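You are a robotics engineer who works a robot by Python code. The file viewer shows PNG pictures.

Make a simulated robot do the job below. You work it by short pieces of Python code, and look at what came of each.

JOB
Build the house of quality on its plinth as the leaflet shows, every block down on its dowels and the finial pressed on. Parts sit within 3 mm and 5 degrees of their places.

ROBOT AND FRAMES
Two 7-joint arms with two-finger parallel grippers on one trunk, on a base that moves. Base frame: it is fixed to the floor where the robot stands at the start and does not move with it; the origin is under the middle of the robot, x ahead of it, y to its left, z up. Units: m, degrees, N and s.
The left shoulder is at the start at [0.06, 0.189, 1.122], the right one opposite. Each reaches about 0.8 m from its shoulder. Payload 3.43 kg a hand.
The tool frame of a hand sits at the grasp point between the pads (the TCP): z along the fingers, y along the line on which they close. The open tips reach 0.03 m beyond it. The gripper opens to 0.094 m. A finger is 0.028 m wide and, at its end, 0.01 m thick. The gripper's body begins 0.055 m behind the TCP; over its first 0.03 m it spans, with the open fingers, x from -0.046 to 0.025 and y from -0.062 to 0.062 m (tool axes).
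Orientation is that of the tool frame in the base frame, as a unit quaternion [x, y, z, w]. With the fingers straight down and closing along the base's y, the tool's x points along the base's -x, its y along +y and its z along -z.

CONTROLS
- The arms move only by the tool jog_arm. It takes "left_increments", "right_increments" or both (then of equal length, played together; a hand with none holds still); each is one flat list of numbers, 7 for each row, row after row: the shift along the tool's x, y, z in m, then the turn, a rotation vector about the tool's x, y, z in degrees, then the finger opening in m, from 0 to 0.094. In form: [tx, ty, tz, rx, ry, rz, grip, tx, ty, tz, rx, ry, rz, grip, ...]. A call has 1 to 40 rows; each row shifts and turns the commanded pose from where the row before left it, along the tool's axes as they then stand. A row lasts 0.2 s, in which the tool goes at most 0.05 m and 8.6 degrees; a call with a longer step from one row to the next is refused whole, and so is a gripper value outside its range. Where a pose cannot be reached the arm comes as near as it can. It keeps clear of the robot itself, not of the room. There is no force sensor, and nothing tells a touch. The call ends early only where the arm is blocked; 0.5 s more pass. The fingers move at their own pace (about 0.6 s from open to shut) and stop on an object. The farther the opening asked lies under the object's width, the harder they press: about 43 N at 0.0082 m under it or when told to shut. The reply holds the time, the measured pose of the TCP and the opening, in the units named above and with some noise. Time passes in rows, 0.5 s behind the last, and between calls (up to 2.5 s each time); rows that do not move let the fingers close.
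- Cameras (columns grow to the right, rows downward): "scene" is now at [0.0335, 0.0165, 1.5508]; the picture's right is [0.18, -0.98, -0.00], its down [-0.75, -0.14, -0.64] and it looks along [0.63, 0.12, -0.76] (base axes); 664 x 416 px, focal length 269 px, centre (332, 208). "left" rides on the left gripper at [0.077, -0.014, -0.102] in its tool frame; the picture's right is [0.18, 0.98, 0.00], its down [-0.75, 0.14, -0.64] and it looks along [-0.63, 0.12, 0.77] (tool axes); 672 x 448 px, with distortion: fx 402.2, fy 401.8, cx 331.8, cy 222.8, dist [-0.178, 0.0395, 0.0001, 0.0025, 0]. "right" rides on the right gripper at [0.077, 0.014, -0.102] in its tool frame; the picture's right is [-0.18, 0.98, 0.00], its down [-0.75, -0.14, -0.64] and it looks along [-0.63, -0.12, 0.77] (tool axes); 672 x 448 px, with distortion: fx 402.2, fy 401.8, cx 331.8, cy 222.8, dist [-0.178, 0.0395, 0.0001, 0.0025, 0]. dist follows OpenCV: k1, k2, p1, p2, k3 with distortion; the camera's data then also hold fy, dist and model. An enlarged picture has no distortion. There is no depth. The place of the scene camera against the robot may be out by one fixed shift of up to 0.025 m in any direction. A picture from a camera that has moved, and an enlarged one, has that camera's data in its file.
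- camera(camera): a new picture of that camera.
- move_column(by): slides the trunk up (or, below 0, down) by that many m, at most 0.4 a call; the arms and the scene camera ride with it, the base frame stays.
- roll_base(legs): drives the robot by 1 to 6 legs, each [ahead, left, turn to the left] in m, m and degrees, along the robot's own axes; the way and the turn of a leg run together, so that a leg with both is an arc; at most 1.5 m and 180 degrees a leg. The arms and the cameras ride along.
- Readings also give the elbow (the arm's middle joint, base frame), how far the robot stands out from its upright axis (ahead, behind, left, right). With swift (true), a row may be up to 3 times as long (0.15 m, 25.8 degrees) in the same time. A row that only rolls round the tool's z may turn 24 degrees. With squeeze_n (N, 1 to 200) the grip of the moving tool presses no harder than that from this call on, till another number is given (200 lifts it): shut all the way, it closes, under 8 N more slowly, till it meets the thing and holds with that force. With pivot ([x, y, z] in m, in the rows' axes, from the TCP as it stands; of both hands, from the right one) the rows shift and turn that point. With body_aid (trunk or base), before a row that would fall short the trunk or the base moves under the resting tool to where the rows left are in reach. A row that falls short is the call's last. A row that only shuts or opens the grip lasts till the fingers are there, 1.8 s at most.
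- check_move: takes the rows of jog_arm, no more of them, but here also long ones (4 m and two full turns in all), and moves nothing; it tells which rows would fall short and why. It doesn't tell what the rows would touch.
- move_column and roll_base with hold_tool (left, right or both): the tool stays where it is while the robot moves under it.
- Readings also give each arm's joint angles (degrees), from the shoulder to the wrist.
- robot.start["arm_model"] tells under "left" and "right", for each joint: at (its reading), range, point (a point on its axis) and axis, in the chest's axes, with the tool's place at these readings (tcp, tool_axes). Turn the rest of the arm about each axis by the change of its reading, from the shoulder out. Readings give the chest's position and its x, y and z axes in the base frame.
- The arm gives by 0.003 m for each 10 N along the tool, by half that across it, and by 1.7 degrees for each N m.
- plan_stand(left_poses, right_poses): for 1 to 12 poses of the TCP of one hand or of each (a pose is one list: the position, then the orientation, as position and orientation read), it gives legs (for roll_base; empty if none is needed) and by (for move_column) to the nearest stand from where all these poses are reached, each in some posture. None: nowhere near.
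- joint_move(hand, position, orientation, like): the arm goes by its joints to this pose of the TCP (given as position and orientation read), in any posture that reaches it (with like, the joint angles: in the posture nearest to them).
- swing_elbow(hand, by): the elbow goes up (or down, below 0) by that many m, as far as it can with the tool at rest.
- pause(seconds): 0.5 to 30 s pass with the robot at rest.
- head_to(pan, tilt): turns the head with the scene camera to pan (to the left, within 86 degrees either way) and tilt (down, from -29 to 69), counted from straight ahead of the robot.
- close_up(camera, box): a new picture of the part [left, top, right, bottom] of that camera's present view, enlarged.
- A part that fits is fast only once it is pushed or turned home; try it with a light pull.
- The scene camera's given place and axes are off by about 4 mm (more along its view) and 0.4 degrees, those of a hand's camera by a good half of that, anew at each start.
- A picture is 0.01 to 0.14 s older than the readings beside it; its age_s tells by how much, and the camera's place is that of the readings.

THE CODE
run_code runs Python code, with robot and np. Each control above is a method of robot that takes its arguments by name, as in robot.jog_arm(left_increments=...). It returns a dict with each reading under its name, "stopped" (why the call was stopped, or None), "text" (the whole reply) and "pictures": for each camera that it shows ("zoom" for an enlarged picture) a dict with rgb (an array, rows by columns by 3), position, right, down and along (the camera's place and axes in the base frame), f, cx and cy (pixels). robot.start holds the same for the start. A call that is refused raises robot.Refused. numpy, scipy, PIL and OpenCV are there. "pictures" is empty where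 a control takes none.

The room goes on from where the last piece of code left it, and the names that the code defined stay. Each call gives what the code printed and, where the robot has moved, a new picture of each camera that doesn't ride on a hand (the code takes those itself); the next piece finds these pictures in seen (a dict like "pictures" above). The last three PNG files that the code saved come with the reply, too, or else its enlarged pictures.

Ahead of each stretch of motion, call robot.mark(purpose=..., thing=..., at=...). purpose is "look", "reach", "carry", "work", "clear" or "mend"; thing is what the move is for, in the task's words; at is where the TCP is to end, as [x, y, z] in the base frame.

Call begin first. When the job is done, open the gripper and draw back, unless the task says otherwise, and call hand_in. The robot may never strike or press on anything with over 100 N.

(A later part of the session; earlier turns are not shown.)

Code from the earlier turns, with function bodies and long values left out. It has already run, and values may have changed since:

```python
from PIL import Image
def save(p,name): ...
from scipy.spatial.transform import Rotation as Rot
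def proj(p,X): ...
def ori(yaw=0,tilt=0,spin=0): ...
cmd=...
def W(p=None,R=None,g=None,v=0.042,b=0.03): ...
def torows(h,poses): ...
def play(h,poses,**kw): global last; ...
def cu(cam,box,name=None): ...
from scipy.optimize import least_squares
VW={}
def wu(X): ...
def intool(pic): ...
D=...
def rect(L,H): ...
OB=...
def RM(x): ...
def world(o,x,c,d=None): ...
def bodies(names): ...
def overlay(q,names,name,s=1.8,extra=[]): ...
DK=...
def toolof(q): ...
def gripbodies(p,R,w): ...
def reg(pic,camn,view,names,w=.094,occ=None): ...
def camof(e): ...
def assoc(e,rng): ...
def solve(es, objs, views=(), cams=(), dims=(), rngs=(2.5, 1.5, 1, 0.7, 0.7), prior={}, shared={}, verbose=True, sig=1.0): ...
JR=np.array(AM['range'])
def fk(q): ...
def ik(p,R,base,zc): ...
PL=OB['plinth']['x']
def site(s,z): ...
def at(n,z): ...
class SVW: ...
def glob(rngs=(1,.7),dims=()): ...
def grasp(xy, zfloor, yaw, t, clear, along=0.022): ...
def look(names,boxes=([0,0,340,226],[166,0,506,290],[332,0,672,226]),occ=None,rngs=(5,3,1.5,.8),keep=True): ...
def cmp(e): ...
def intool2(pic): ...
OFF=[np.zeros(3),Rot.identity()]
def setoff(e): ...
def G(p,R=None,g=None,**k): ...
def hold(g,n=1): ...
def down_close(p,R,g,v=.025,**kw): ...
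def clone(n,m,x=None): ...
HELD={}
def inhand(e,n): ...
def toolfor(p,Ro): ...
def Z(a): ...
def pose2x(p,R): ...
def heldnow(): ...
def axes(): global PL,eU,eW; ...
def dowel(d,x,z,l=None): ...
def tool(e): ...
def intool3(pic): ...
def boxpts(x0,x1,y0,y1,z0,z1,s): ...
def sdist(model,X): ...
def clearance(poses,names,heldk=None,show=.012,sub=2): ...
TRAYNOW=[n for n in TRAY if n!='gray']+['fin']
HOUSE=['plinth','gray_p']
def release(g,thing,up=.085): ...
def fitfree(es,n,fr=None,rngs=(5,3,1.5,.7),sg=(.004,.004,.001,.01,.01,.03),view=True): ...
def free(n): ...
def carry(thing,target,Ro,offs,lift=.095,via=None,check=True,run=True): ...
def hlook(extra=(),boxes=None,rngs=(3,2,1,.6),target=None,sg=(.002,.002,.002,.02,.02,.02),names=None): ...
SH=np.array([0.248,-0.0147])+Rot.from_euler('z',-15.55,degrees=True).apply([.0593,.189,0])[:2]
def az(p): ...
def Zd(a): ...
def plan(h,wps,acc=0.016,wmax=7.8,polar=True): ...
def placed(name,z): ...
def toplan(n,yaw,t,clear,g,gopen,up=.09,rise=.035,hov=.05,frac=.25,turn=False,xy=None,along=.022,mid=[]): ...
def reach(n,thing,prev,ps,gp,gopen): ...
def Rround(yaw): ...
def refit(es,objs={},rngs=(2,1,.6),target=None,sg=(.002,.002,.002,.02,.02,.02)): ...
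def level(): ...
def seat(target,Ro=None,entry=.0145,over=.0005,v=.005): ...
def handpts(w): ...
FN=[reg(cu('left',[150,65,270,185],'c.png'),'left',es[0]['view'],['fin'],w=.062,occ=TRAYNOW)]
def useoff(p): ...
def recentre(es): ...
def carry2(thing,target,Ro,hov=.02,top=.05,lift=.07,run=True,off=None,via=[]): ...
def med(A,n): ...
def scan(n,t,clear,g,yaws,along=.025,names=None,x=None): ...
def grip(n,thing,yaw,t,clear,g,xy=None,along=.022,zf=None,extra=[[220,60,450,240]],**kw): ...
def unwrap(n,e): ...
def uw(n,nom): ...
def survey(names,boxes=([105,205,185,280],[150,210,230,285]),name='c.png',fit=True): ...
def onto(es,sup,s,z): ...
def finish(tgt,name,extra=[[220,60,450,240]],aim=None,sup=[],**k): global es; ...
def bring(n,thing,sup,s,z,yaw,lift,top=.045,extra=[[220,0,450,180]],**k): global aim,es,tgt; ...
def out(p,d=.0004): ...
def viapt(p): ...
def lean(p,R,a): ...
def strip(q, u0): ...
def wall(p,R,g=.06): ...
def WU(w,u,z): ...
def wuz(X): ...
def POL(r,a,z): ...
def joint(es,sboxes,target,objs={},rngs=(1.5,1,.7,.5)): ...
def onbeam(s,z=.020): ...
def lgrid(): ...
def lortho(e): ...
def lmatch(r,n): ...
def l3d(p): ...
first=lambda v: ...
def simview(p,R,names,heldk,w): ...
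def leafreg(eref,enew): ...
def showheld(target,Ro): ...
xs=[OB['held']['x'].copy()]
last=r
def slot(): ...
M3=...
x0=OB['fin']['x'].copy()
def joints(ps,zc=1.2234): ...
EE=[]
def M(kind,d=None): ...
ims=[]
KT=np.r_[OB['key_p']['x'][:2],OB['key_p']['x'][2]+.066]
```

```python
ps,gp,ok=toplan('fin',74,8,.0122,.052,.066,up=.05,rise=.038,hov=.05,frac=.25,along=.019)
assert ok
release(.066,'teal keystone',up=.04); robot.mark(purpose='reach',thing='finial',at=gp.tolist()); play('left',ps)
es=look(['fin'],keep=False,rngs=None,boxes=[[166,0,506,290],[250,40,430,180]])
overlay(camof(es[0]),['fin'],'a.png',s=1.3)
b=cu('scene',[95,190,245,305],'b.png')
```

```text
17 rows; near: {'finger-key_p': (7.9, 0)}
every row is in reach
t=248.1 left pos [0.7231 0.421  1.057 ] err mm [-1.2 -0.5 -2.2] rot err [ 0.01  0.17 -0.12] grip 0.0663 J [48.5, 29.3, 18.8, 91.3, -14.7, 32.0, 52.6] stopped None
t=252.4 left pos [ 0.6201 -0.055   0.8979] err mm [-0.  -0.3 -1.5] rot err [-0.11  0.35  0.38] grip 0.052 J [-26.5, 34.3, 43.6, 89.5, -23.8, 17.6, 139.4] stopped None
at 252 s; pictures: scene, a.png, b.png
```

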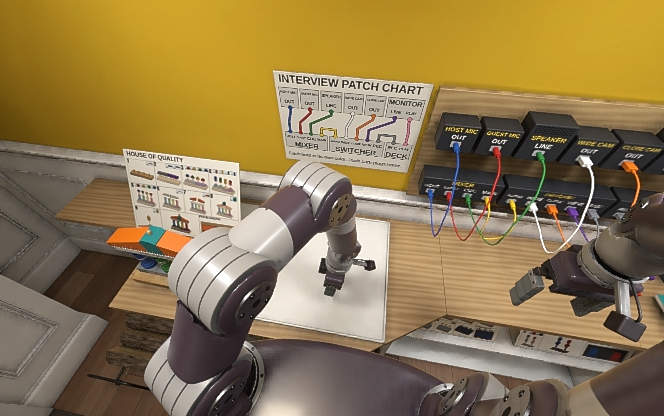

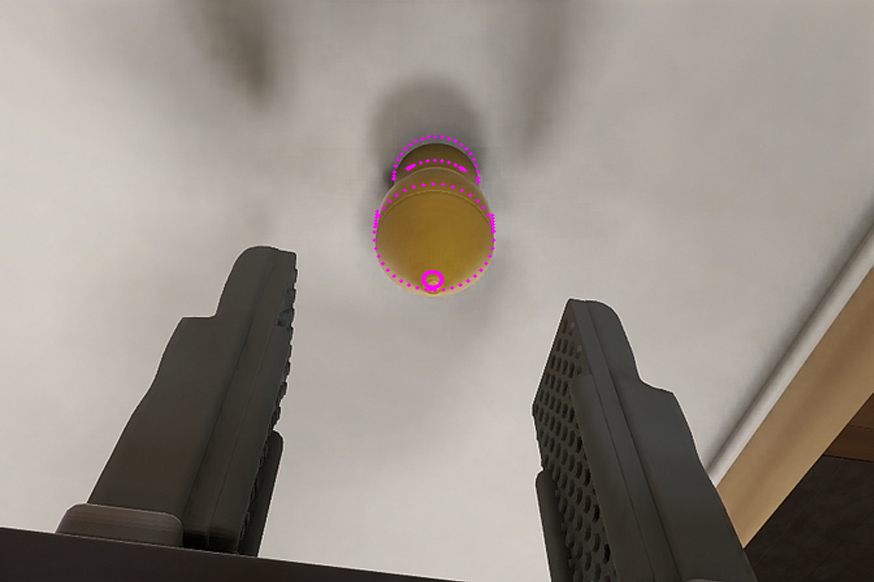

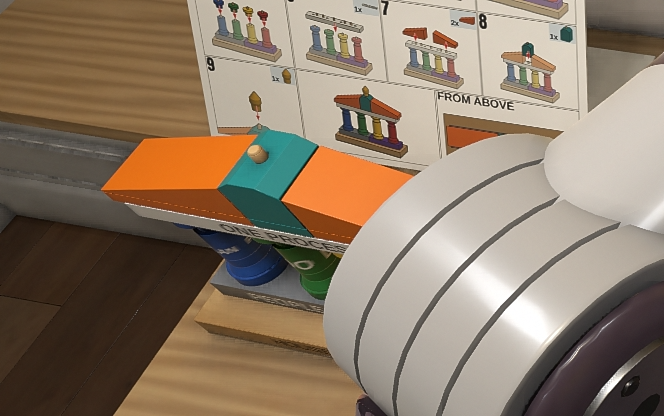

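```python
v=es[0]['view']
solve(es,{},views=[v],rngs=(4,3,2,1,.6))
fitfree(es,'fin',rngs=(1,.6,.5),sg=(.002,.002,.001,.01,.01,.03)); setoff(es[0]); print(OFF[0],OFF[1].as_rotvec(degrees=True))
overlay(camof(es[1]),['fin'],'a.png',s=1.3)
p,R=tool(es[0]); print('finial in tool',R.inv().apply(OB['fin']['x'][:3]-p))
```

```text
l83 [-0.1 -1.5 -0.6] [-0.01  0.    0.01]
l83 [-0.  -0.7  0.3] [-0.05  0.01  0.02]
fin     [ 0.6193 -0.0514  0.804 ] [0. 0. 0.] n 292 med mm 0.05 sd [0.86 0.87]
fin moved mm [-0.04  1.36  0.  ] deg [0. 0. 0.]
tool est - cmd mm [-0.57 -2.05 -2.98] deg [-0.01  0.3   0.49]
[-0.0006 -0.0021 -0.003 ] [-0.0093  0.3001  0.4914]
finial in tool [0.0078 0.0016 0.0923]
at 252 s; pictures: a.png
```

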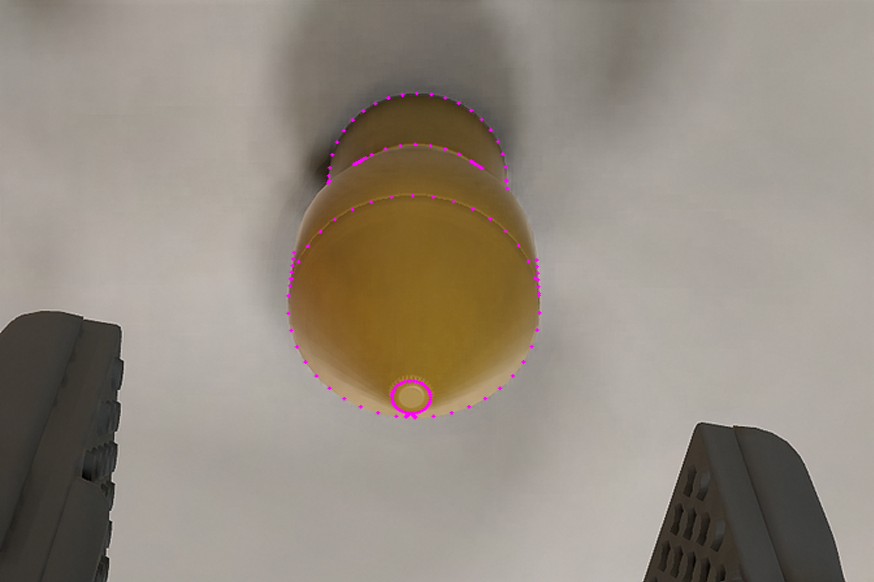

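```python
x=OB['fin']['x']; gp,gR=grasp(x,x[2],74,8,.0122,.019)
robot.mark(purpose='reach',thing='finial',at=gp.tolist()); down_close(gp,gR,.017)
TRAYNOW.remove('fin'); clone('fin','held'); HELD['name']='fin'
es=look(['held'],rngs=None,keep=False,boxes=[[166,0,506,290],[240,100,430,260]])
fitfree(es,'held',[0,1,2,3,4],rngs=(3,2,1.5,1,.6),sg=(.002,.002,.0005,.005,.005,.02)); A=refit(es,rngs=(1,.7,.5))
overlay(camof(es[1]),['held'],'a.png',s=1.3); print(med(A,'held'))
```

```text
t=254.2 left pos [ 0.6191 -0.0518  0.8508] err mm [-0.  0. -0.] rot err [-0.01  0.13  0.27] grip 0.026 J [-26.5, 40.7, 48.7, 81.1, -30.5, 14.6, 145.7] stopped None
l84 [-0.  -0.8  0.7] [0.03 0.   0.  ]
held    [ 0.6191 -0.0512  0.8043] [-0.04 -0.01  0.  ] n 216 med mm 0.06 sd [0.86 0.86 0.44 0.17 0.14]
held moved mm [-0.2   0.19  0.34] deg [-0.04 -0.01  0.  ]
l84 [-0.  -0.2  0.1] [0.01 0.   0.  ]
held    [ 0.6191 -0.0511  0.8053] [-0.03 -0.03  0.  ] n 208 med mm 0.05 sd [0.87 0.86 0.86 0.23 0.17]
tool est - cmd mm [-0.82 -1.42 -1.64] deg [ 0.02 -0.07  0.35]
in hand mm [ 3.95  0.14 43.76] obj tilt deg [-0.03 -0.03]
(0.05269285145222502, 208)
at 254 s; pictures: scene, a.png
```

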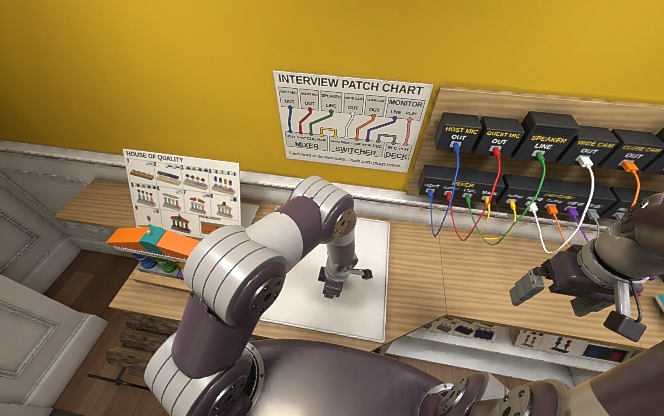

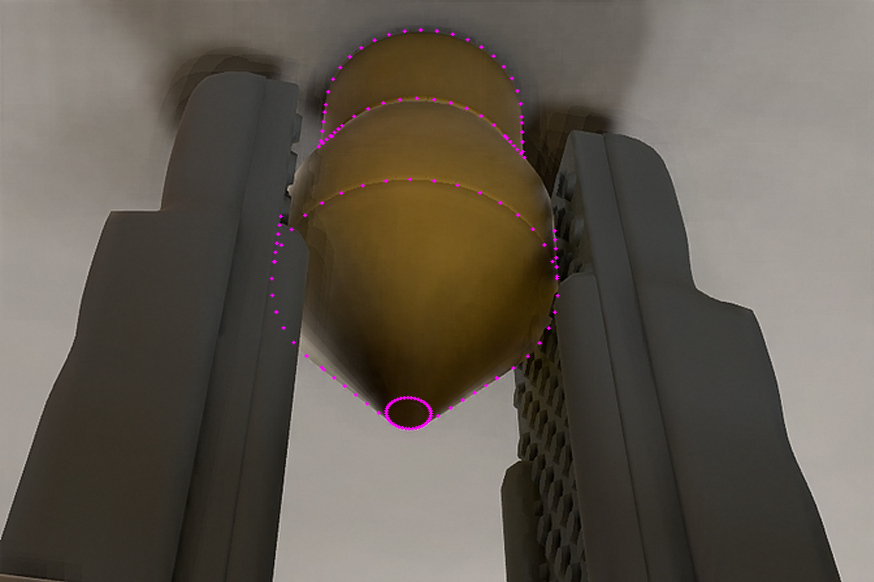

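```python
Ro=Rround(74); tp,tR=toolfor(KT,Ro); print(tp,useoff(tp))
p0=cmd['left']['p']+OFF[0]; d=OFF[0]-useoff(tp)
pv=np.r_[p0[:2]+.62*(tp-p0)[:2],tp[2]+.04]
via=[G(pv,tR,b=.12)]
carry2('finial',KT,Ro,hov=.020,top=.04,lift=.05,run=False,via=via)
wp=[G(p0+[0,0,.05],v=.035,b=.035)]+via+[G(tp+d+[0,0,.04],tR,b=.03),G(tp+d+[0,0,.02],v=.02)]
ps=plan('left',wp); print(np.round([p for p,_,_ in ps],3)); b=clearance(ps[1:],HOUSE,'fin',show=.04)
```

```text
[0.7233 0.4226 1.0925] [-0.0015 -0.0006 -0.0016]
17 rows; near: {'held-key_p': (9.9, 16)}
every row is in reach
[[-27 -27 -24 -19 -13  -7  -1   5  11  17  23  29  35  40  44  48  50  50]
 [ 84  88  94  99 104 109 112 114 115 114 113 110 105 101  95  90  87  87]
 [-29 -26 -26 -27 -27 -25 -23 -20 -17 -15 -13 -11 -10  -9  -8  -7  -7  -7]
 [ 16  17  18  18  18  19  21  24  28  32  35  38  41  42  44  47  46  45]
 [144 141 137 133 127 120 112 103  95  86  78  70  63  57  51  46  44  44]]
[[ 0.619 -0.052  0.862]
 [ 0.619 -0.051  0.888]
 [ 0.624 -0.031  0.917]
 [ 0.63  -0.     0.941]
 [ 0.637  0.031  0.966]
 [ 0.644  0.062  0.991]
 [ 0.651  0.093  1.015]
 [ 0.658  0.124  1.04 ]
 [ 0.665  0.155  1.064]
 [ 0.672  0.186  1.088]
 [ 0.679  0.22   1.108]
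 [ 0.687  0.256  1.123]
 [ 0.696  0.294  1.132]
 [ 0.705  0.333  1.134]
 [ 0.713  0.372  1.134]
 [ 0.721  0.407  1.134]
 [ 0.725  0.423  1.125]
 [ 0.725  0.423  1.114]]
17 rows; near: {'finger-wA_p': (35.0, 16), 'held-wA_p': (23.0, 16), 'finger-key_p': (23.7, 16), 'held-key_p': (9.9, 16), 'finger-wB_p': (33.2, 16), 'held-wB_p': (23.1, 16)}
at 254 s; pictures: scene
```

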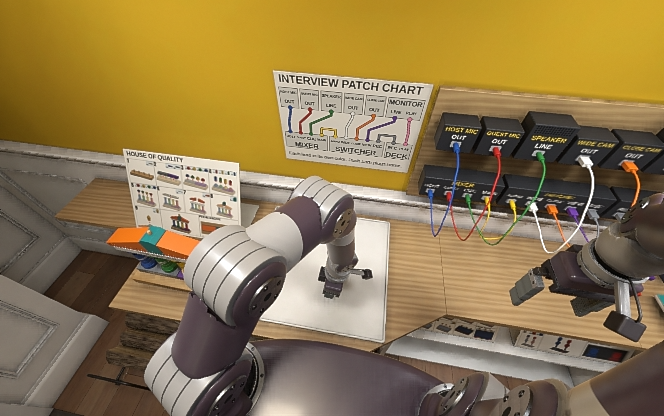

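```python
carry2('finial',KT,Ro,hov=.020,top=.04,lift=.05,via=via)
es=hlook(target=KT,extra=[[240,80,430,260]],rngs=(3,2,1.5,1,.6))
overlay(camof(es[1]),HOUSE+['held'],'a.png',s=1.3); overlay(camof(es[3]),HOUSE+['held'],'b.png',s=1.3)
```

```text
17 rows; near: {'held-key_p': (9.9, 16)}
every row is in reach
t=258.9 left pos [0.7256 0.4243 1.1109] err mm [ 0.8  1.1 -3.2] rot err [-0.3   0.47  0.1 ] grip 0.026 J [49.9, 28.0, 14.2, 87.7, -7.1, 44.3, 44.2] stopped None
l85 [-0.2  1.3  0.7] [ 0.16  0.12 -0.16]
held    [0.7245 0.4253 1.0675] [-0.67  0.41 -0.07] n 318 med mm 0.06 sd [0.06 0.14 0.24 0.16 0.1 ]
tool est - cmd mm [-0.78  0.47 -2.79] deg [-0.4   0.41  0.38]
in hand mm [ 4.1   0.02 43.61] obj tilt deg [-0.67  0.41]
slip mm [ 0.14 -0.12 -0.15]
held - target (u,w,z) mm [ 0.68  0.3  18.88]
at 259 s; pictures: scene, a.png, b.png
```

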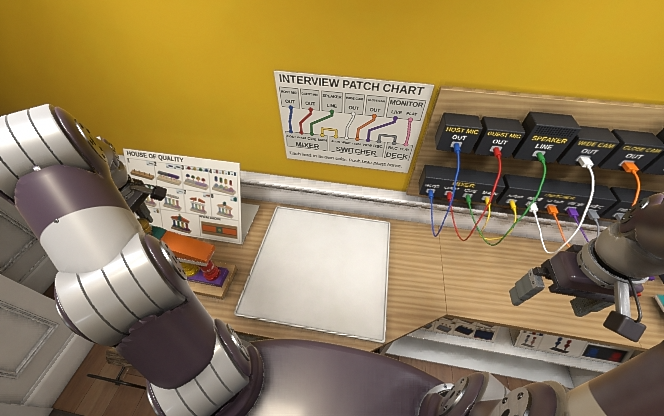

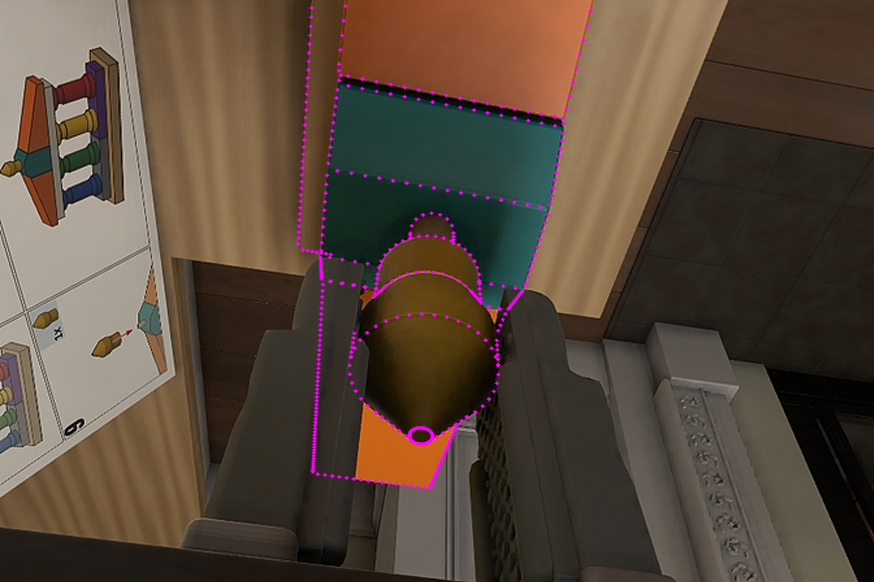

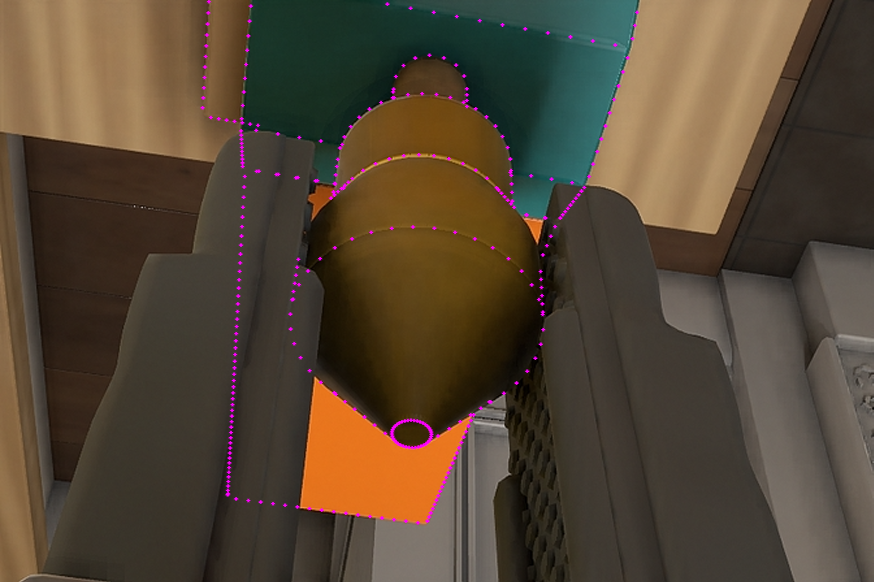

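```python
A=refit(es,{'key_p':[0,1,5]},rngs=(1,.7,.5)); KT=np.r_[OB['key_p']['x'][:2],KT[2]]; print(KT,uw('held',KT),uw('key_p',site(0,.154)))
eH=es
dxy=KT-OB['held']['x'][:3]; dxy[2]=0
assert np.linalg.norm(dxy)<.0016
aim=KT-.3*dxy
robot.mark(purpose='carry',thing='finial',at=toolfor(KT,Ro)[0].tolist())
seat(aim,Ro=level(),entry=.0145,over=.0005,v=.005)
es=hlook(target=KT,extra=[[240,80,430,260]],rngs=(5,3,2,1.5,1,.6),sg=(.002,.002,.004,.02,.02,.02))
overlay(camof(es[1]),HOUSE+['held'],'a.png',s=1.3); save(es[3]['pic'],'b.png')
```

```text
l85 [-0.5  0.9  0.3] [ 0.09  0.17 -0.16]
held    [0.7246 0.425  1.0676] [-0.62  0.44 -0.07] n 316 med mm 0.06 sd [0.08 0.14 0.25 0.16 0.1 ]
key_p   [0.7241 0.4243 0.9827] [   0.    0. -106.] n 219 med mm 0.04 sd [0.06 0.06 0.11]
tool est - cmd mm [-0.67  0.04 -2.73] deg [-0.33  0.44  0.42]
in hand mm [ 4.08  0.02 43.64] obj tilt deg [-0.62  0.44]
[0.7241 0.4243 1.0487] [ 0.76  0.28 18.92] [0.02 0.79 0.  ]
t=260.2 left pos [0.7233 0.4237 1.093 ] err mm [-0.8  1.4 -1.6] rot err [-0.14  0.06  0.22] grip 0.026 J [49.8, 28.2, 15.9, 89.1, -7.8, 40.0, 45.2] stopped None
l86 [-1.2  1.1  0.3] [ 0.03  0.27 -0.  ]
held    [0.724  0.424  1.0499] [ 0.14 -0.23 -0.3 ] n 306 med mm 0.07 sd [0.06 0.15 0.26 0.18 0.11]
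tool est - cmd mm [-1.09 -0.51 -1.04] deg [-0.25  0.18  0.39]
in hand mm [ 4.1   0.04 43.54] obj tilt deg [ 0.14 -0.23]
slip mm [ 0.02  0.02 -0.1 ]
held - target (u,w,z) mm [-0.33 -0.02  1.3 ]
at 260 s; pictures: scene, a.png, b.png
```

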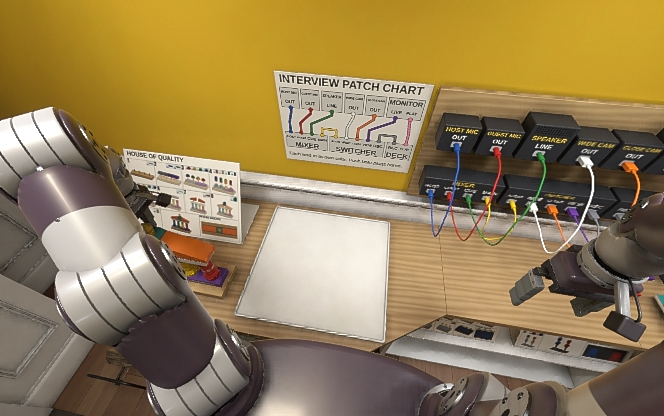

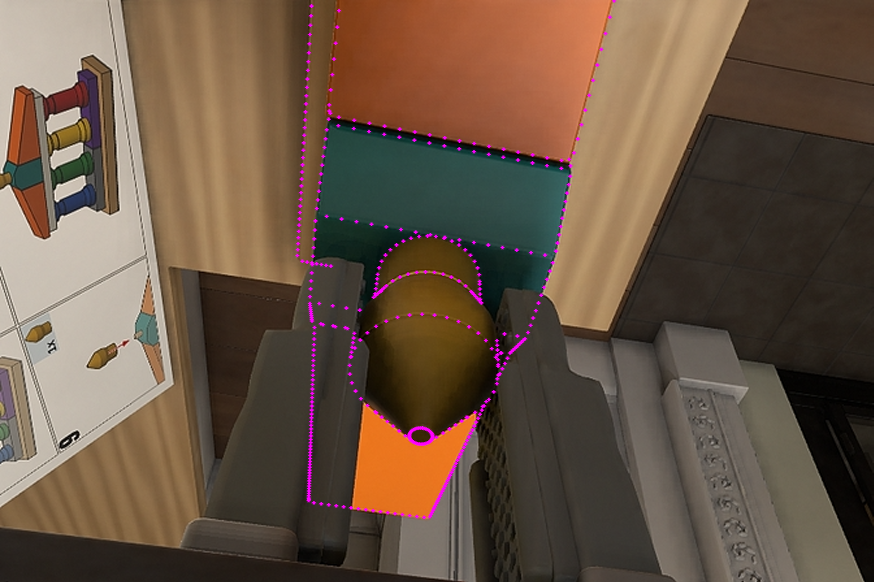

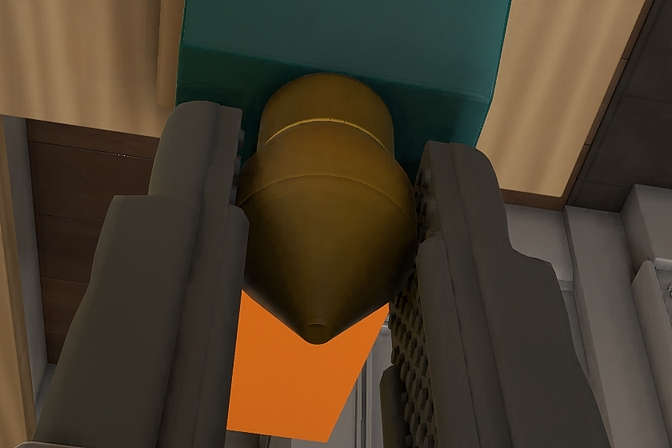

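```python
eT=es; P0=cmd['left']['p'].copy(); Rp=cmd['left']['R']
def dforce(Fn):
    f=Rp.inv().apply([0,0,-Fn]); return Rp.apply(f*np.array([.00015,.00015,.0003]))
def press(Fn,v=.003): return play('left',plan('left',[W(P0+dforce(Fn),Rp,None,v=v)]))
def check():
    global es
    OB['held']['x']=xs.copy()
    es=look(HOUSE+['held'],rngs=None,keep=False,boxes=[[0,0,340,226],[166,0,506,290],[332,0,672,226],[240,80,430,260]]); v=es[0]['view']
    p,R=tool(es[0]); VW[v]=VW[eT[0]['view']].copy(); p,R=tool(es[0]); OB['held']['x']=pose2x(p+R.apply(HELD['p']),R*HELD['R'])
    old=HELD['p'].copy(); A=refit(es,rngs=(3,2,1.5,1,.6),target=KT); print('slip',np.round((HELD['p']-old)*1000,2),'grip',last['left_gripper_width'])
    print({n:np.round(med(A,n),2).tolist() for n in('key_p','wA_p','wB_p','plinth','held')})
    overlay(camof(es[1]),HOUSE+['held'],'a.png',s=1.3); return A
xs=OB['held']['x'].copy()
robot.mark(purpose='work',thing='finial',at=toolfor(KT,level())[0].tolist())
press(20); A=check()
```

```text
t=260.9 left pos [0.7235 0.424  1.0927] err mm [-0.8  1.3  4. ] rot err [ 0.   -0.11 -0.05] grip 0.026 J [49.8, 28.5, 16.0, 88.9, -8.1, 39.7, 45.3] stopped None
l87 [-0.8  2.   0.1] [ 0.06  0.24 -0.06]
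held    [0.724  0.4243 1.0495] [-0.14 -0.09 -0.4 ] n 309 med mm 0.07 sd [0.06 0.15 0.25 0.17 0.1 ]
tool est - cmd mm [-1.18 -0.71  4.48] deg [-0.01  0.08  0.3 ]
in hand mm [ 4.28  0.09 43.54] obj tilt deg [-0.14 -0.09]
held - target (u,w,z) mm [-0.08 -0.03  0.86]
slip [0.18 0.04 0.  ] grip 0.026
{'key_p': [0.06, 154.0], 'wA_p': [0.08, 74.0], 'wB_p': [0.22, 58.0], 'plinth': [0.22, 92.0], 'held': [0.07, 309.0]}
at 261 s; pictures: scene, a.png
```

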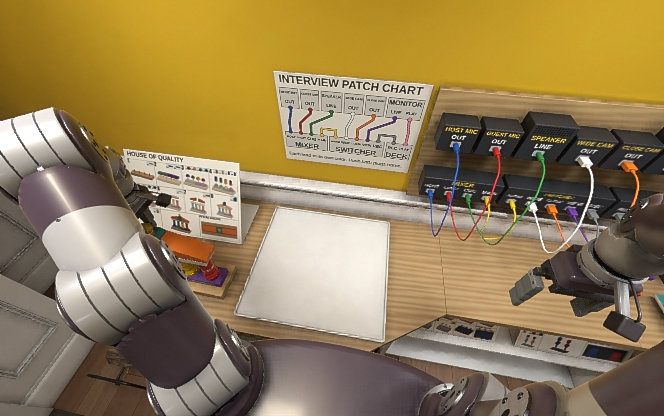

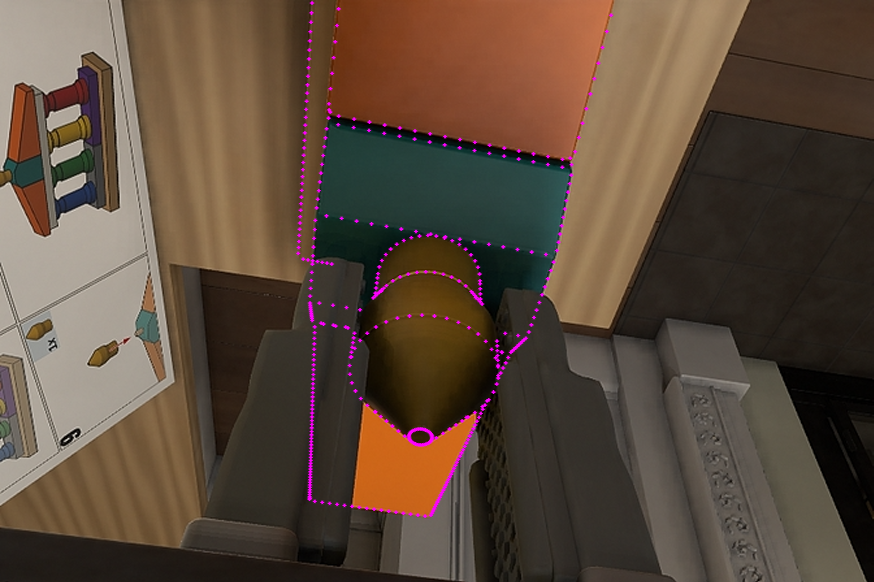

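```python
e20=es
press(38); A=check(); e38=es
```

```text
t=261.5 left pos [0.7235 0.424  1.0925] err mm [-0.9  0.9  9.1] rot err [ 0.2  -0.4   0.19] grip 0.026 J [49.8, 28.6, 16.1, 88.8, -8.2, 39.2, 45.4] stopped None
l88 [-0.9  1.5 -0.2] [0.09 0.22 0.03]
held    [0.724  0.4244 1.0493] [-0.17 -0.04 -0.37] n 314 med mm 0.07 sd [0.06 0.15 0.25 0.18 0.1 ]
tool est - cmd mm [-1.44 -1.08  9.49] deg [ 0.29 -0.38  0.28]
in hand mm [ 4.45  0.27 43.39] obj tilt deg [-0.17 -0.04]
held - target (u,w,z) mm [ 0.03 -0.07  0.68]
slip [ 0.18  0.18 -0.15] grip 0.026
{'key_p': [0.06, 157.0], 'wA_p': [0.07, 74.0], 'wB_p': [0.21, 56.0], 'plinth': [0.23, 94.0], 'held': [0.07, 314.0]}
at 262 s; pictures: scene, a.png
```

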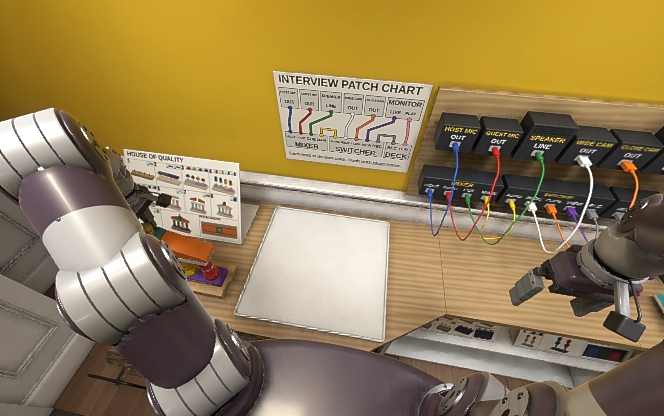

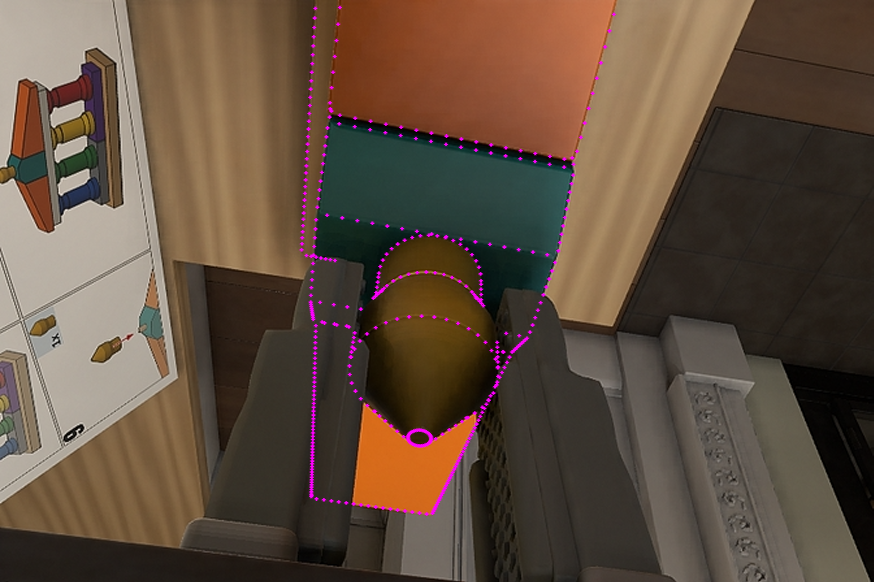

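```python
z38=cu('left',[280,95,392,170]); s38=cu('scene',[120,200,190,260])
robot.mark(purpose='work',thing='finial',at=(toolfor(KT,level())[0]+[0,0,.003]).tolist())
ps=plan('left',[W(P0,Rp,None,v=.006,b=0),W(P0+[0,0,.0045],Rp,None,v=.003)]); play('left',ps)
zP=cu('left',[280,95,392,170]); sP=cu('scene',[120,200,190,260])
A=check(); eP=es
Image.fromarray(np.vstack([np.hstack([np.asarray(z38['rgb']),np.asarray(zP['rgb'])]),np.hstack([np.pad(np.asarray(s['rgb']),((0,0),(4,4),(0,0))) for s in(s38,sP)])]).astype(np.uint8)).save('b.png')
```

```text
t=262.7 left pos [0.7241 0.4232 1.096 ] err mm [-0.   0.9 -3.1] rot err [-0.21  0.15  0.22] grip 0.026 J [49.8, 27.9, 15.9, 89.1, -8.0, 40.3, 45.3] stopped None
l89 [-0.2 -1.9  0.7] [-0.57  0.01 -0.16]
held    [0.7237 0.4237 1.0511] [ 0.36  0.08 -0.18] n 317 med mm 0.07 sd [0.07 0.16 0.28 0.17 0.1 ]
tool est - cmd mm [-1.29 -1.21 -4.65] deg [ 0.45 -0.11  0.39]
in hand mm [ 4.31  0.24 43.3 ] obj tilt deg [0.36 0.08]
held - target (u,w,z) mm [-0.74 -0.15  2.43]
slip [-0.15 -0.02 -0.1 ] grip 0.026
{'key_p': [0.15, 161.0], 'wA_p': [0.27, 42.0], 'wB_p': [0.24, 62.0], 'plinth': [0.23, 97.0], 'held': [0.07, 317.0]}
at 263 s; pictures: scene, a.png, b.png
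```

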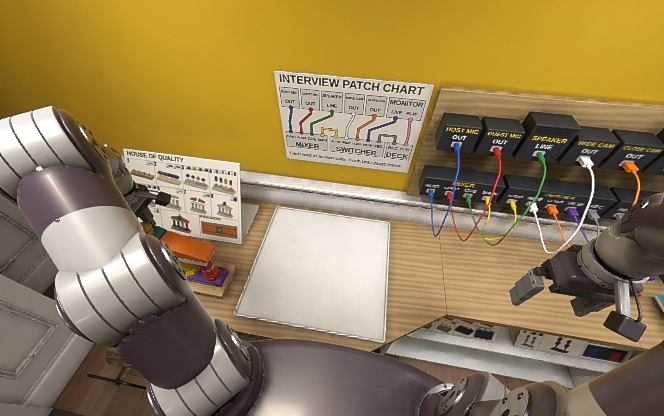

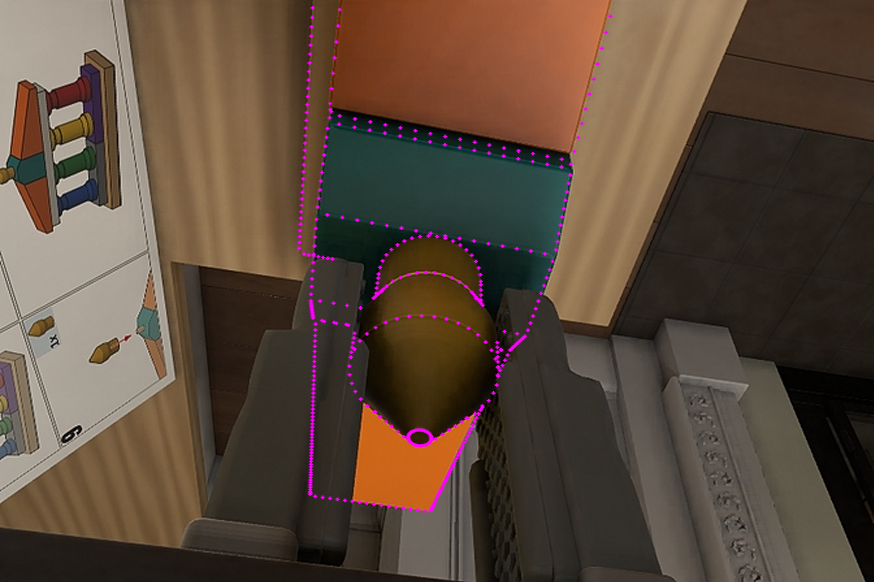

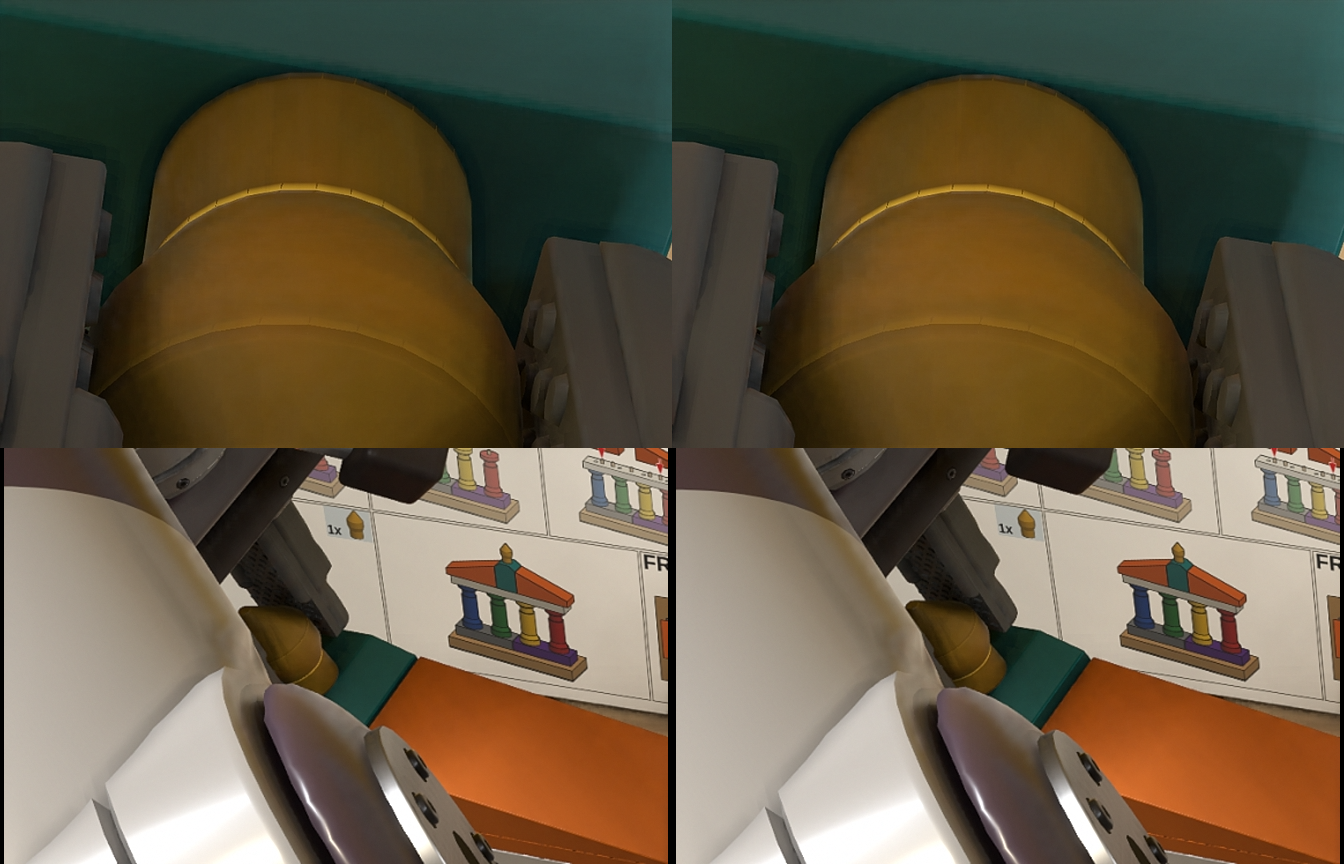

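```python
k0=OB['key_p']['x'].copy(); v=eP[0]['view']; VW[v]=VW[e38[0]['view']].copy(); OB['key_p']['x'][2]+=.003
p,R=tool(eP[0]); OB['held']['x']=pose2x(p+R.apply(HELD['p']),R*HELD['R'])
A=solve(eP,{'held':[0,1,2,3,4],'key_p':[0,1,2,5]},views=[v],rngs=(2,1.5,1,.7,.5),prior={'held':(OB['held']['x'].copy(),(.002,.002,.002,.02,.02,.02)),'key_p':(OB['key_p']['x'].copy(),(.001,.001,.003,.01,.01,.01))})
print('keystone lifted',uw('key_p',k0[:3]),'finial',uw('held',KT)); setoff(eP[0]); inhand(eP[0],'held')
overlay(camof(eP[1]),HOUSE+['held'],'a.png',s=1.3); kl=OB['key_p']['x'].copy(); OB['key_p']['x']=k0
```

```text
l89 [-0.3  1.1  0.9] [-0.05  0.05 -0.12]
held    [0.7238 0.4247 1.0523] [-0.15  0.2  -0.18] n 311 med mm 0.07 sd [0.07 0.16 0.28 0.18 0.11]
key_p   [0.7238 0.4246 0.9855] [   0.      0.   -105.86] n 160 med mm 0.06 sd [0.06 0.14 0.25 0.14]
keystone lifted [ 0.15 -0.37  2.87] finial [ 0.24 -0.38  3.62]
tool est - cmd mm [-1.16  0.11 -3.36] deg [-0.06 -0.    0.38]
in hand mm [ 4.25  0.26 43.37] obj tilt deg [-0.15  0.2 ]
at 263 s; pictures: a.png
```

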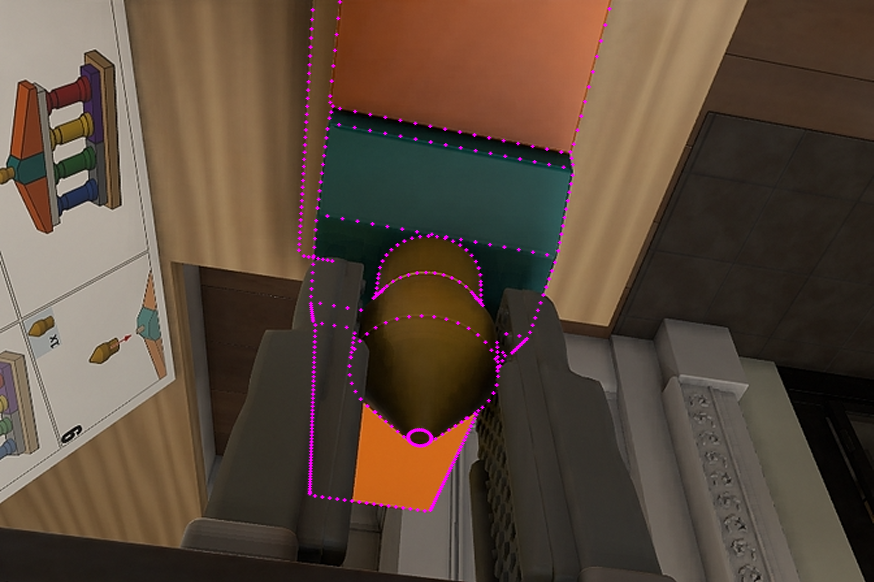

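```python
robot.mark(purpose='work',thing='finial',at=toolfor(KT,level())[0].tolist())
play('left',plan('left',[W(P0+[0,0,-.0005],Rp,None,v=.003)]))
A=check(); eS=es
A=solve(eS,{'held':[0,1,2,3,4],'key_p':[0,1,2,5]},views=[eS[0]['view']],rngs=(1.5,1,.7,.5),prior={'held':(OB['held']['x'].copy(),(.002,.002,.002,.02,.02,.02)),'key_p':(OB['key_p']['x'].copy(),(.001,.001,.003,.01,.01,.01))})
print('keystone',uw('key_p',k0[:3]),'finial',uw('held',KT)); setoff(eS[0]); inhand(eS[0],'held')
sc=robot.camera(camera='scene')['pictures']['scene']
def floorpt(u,v,z=0):
    r=np.array(sc['along'])+(u-sc['cx'])/sc['f']*np.array(sc['right'])+(v-sc['cy'])/sc['f']*np.array(sc['down']); c=np.array(sc['position']); return c+r*(z-c[2])/r[2]
print([np.round(floorpt(*p),2) for p in[(105,320),(45,410),(85,245),(20,275)]])
b=cu('scene',[0,200,260,416],'b.png')
```

```text
t=263.3 left pos [0.724  0.4226 1.0923] err mm [-0.1  0.3 -1.8] rot err [-0.   -0.11  0.05] grip 0.026 J [49.8, 28.2, 16.1, 89.1, -8.1, 39.7, 45.5] stopped None
l90 [-0.6 -0.1  0.8] [0.08 0.12 0.02]
held    [0.724  0.4243 1.0496] [-0.12  0.18 -0.06] n 316 med mm 0.07 sd [0.06 0.15 0.24 0.17 0.1 ]
tool est - cmd mm [-0.93 -0.22 -1.17] deg [-0.09  0.    0.36]
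in hand mm [ 4.28  0.25 43.27] obj tilt deg [-0.12  0.18]
held - target (u,w,z) mm [-0.08 -0.05  0.9 ]
slip [ 0.04 -0.01 -0.1 ] grip 0.026
{'key_p': [0.05, 164.0], 'wA_p': [0.05, 74.0], 'wB_p': [0.18, 58.0], 'plinth': [0.23, 90.0], 'held': [0.07, 316.0]}
l90 [-0.1 -0.4  1.3] [ 0.04  0.05 -0.07]
held    [0.7238 0.4246 1.0489] [-0.08  0.07 -0.06] n 322 med mm 0.07 sd [0.07 0.16 0.27 0.17 0.1 ]
key_p   [0.7238 0.4246 0.982 ] [   0.      0.   -105.76] n 161 med mm 0.04 sd [0.06 0.13 0.24 0.13]
keystone [0. 0. 0.] finial [ 0.21 -0.33  0.23]
tool est - cmd mm [-1.21  0.06 -1.8 ] deg [-0.06 -0.11  0.37]
in hand mm [ 4.23  0.25 43.33] obj tilt deg [-0.08  0.07]
[array([0.93, 1.29, 0.  ]), array([0.5 , 1.39, 0.  ]), array([ 1.49,  1.67, -0.  ]), array([1.28, 1.98, 0.  ])]
at 263 s; pictures: scene, a.png, b.png
```

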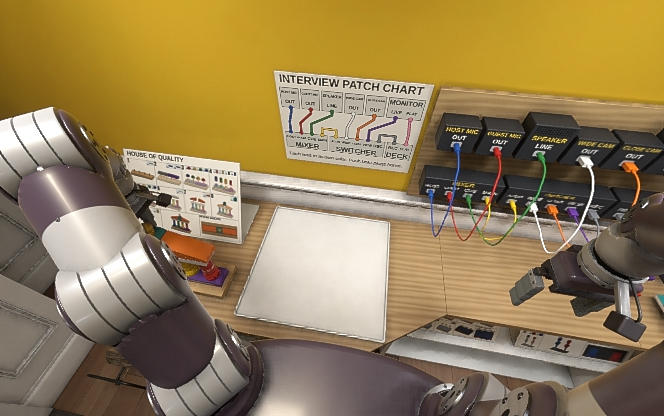

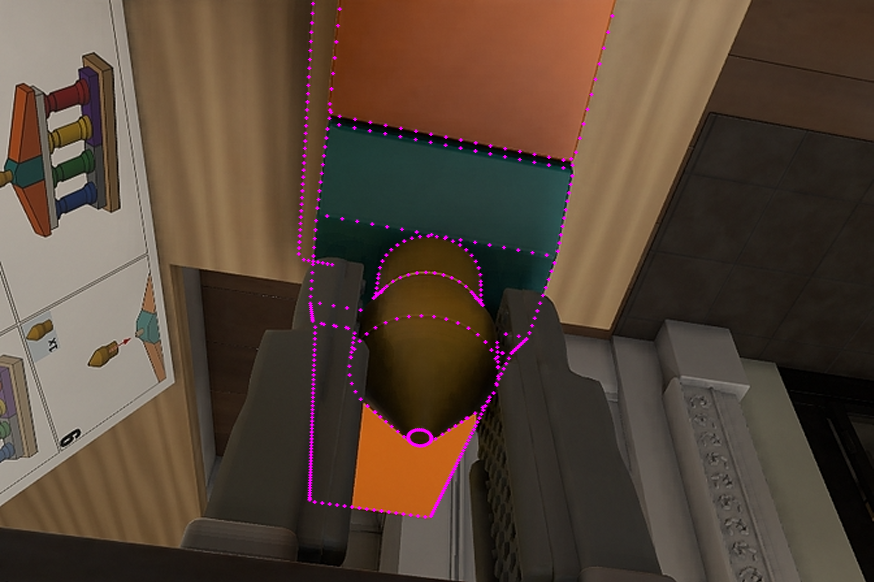

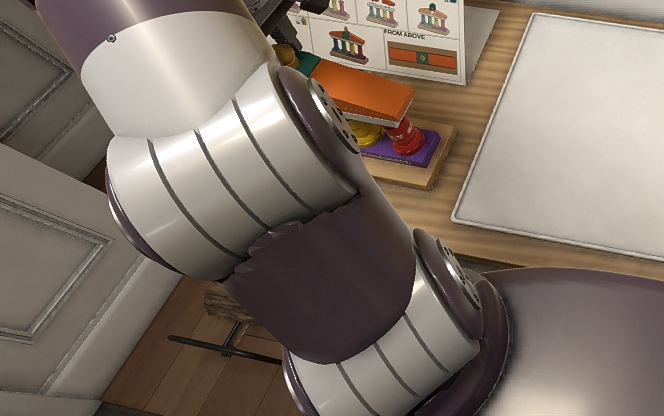

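```python
placed('fin_p',OB['key_p']['x'][2]+.0667) if 'fin_p' not in HOUSE else None
OB['key_p']['x'][2]=PL[2]+.154; OB['fin_p']['x'][2]=PL[2]+.2205
p0=cmd['left']['p']+OFF[0]; pe=np.r_[SH[:2]+.38*np.array([np.cos(np.radians(72)),np.sin(np.radians(72))]),1.145]
ps=plan('left',[G(p0+[0,0,.052],g=.07,v=.03,b=.015),G(pe,ori(74,8),.09)])
b=clearance(ps,HOUSE,show=.03); t=robot.check_move(left_increments=torows('left',ps))['text']; print(t,pe)
assert t.startswith('every row')
g0=cmd['left']['g']; cmd['left']['g']=.07; b=clearance(ps,HOUSE,show=.03); cmd['left']['g']=g0
assert min(d for d,k in b.values())>.005
robot.mark(purpose='clear',thing='finial',at=pe.tolist()); play('left',hold(.07)+ps)
a=cu('scene',[95,195,245,305],'a.png'); b=cu('left',[0,0,672,448],'b.png')
```

```text
10 rows; near: {'finger-wB_p': (26.0, 0), 'finger-wA_p': (25.0, 0), 'finger-key_p': (20.5, 0), 'finger-fin_p': (19.9, 3)}
every row is in reach [0.4732 0.5129 1.145 ]
10 rows; near: {'finger-wB_p': (26.0, 0), 'finger-wA_p': (25.0, 0), 'finger-key_p': (20.5, 0), 'finger-fin_p': (19.9, 3)}
t=266.2 left pos [0.4737 0.5142 1.1449] err mm [-0.7  1.4 -1.9] rot err [-0.27  0.02 -0.16] grip 0.09 J [87.3, 9.9, 18.0, 105.4, -0.6, 39.0, 2.2] stopped None
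at 266 s; pictures: scene, a.png, b.png
```

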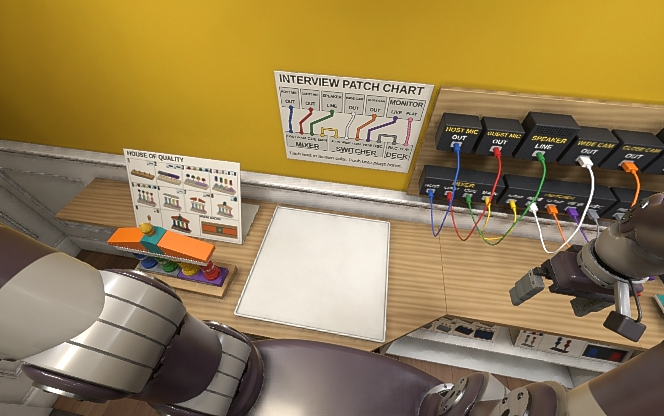

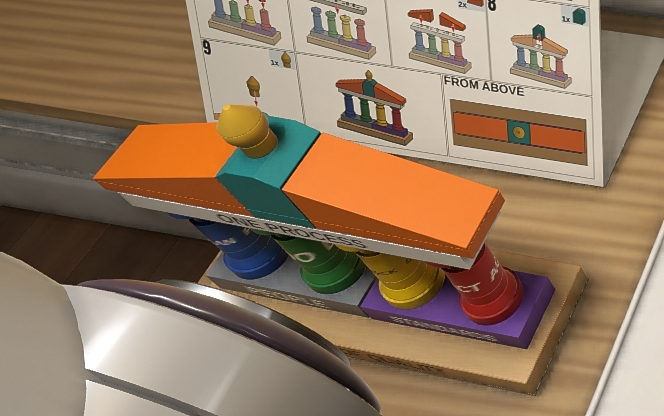

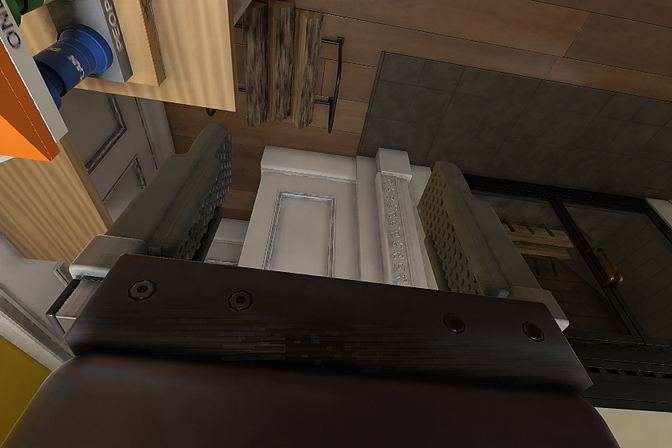

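```python
names=[n for n in HOUSE if n!='plinth']
survey(names,boxes=([105,215,185,280],[160,225,240,300]),name='c.png',fit=False)
a=cu('scene',[118,145,246,245],'a.png'); b=cu('scene',[105,215,240,300],'b.png')
```

```text
gray_p scene - map (u,w,z) [ 0.08 -0.22  0.  ]
purple_p scene - map (u,w,z) [-0.19  0.07  0.  ]
bbase_p scene - map (u,w,z) [ 0.18 -0.27  0.  ]
gbase_p scene - map (u,w,z) [ 0.14 -0.27  0.  ]
ybase_p scene - map (u,w,z) [-0.17  0.07  0.  ]
rbase_p scene - map (u,w,z) [-0.12  0.36  0.  ]
bcol_p scene - map (u,w,z) [-0.12  0.06  0.  ]
gcol_p scene - map (u,w,z) [0.16 0.22 0.  ]
ycol_p scene - map (u,w,z) [0.  0.3 0. ]
rcol_p scene - map (u,w,z) [-0.17  0.37  0.  ]
bcap_p scene - map (u,w,z) [ 0.34 -0.01  0.  ]
gcap_p scene - map (u,w,z) [0.45 0.01 0.  ]
ycap_p scene - map (u,w,z) [-0.3   0.48  0.  ]
rcap_p scene - map (u,w,z) [0.05 0.35 0.  ]
beam_p scene - map (u,w,z) [-0.49 -0.08  0.  ]
wB_p scene - map (u,w,z) [ 0.19 -0.1   0.  ]
wA_p scene - map (u,w,z) [-0.03 -0.48  0.  ]
key_p scene - map (u,w,z) [-0.32  0.45  0.  ]
fin_p scene - map (u,w,z) [-0.53  0.52  0.  ]
at 266 s; pictures: c.png, a.png, b.png
```

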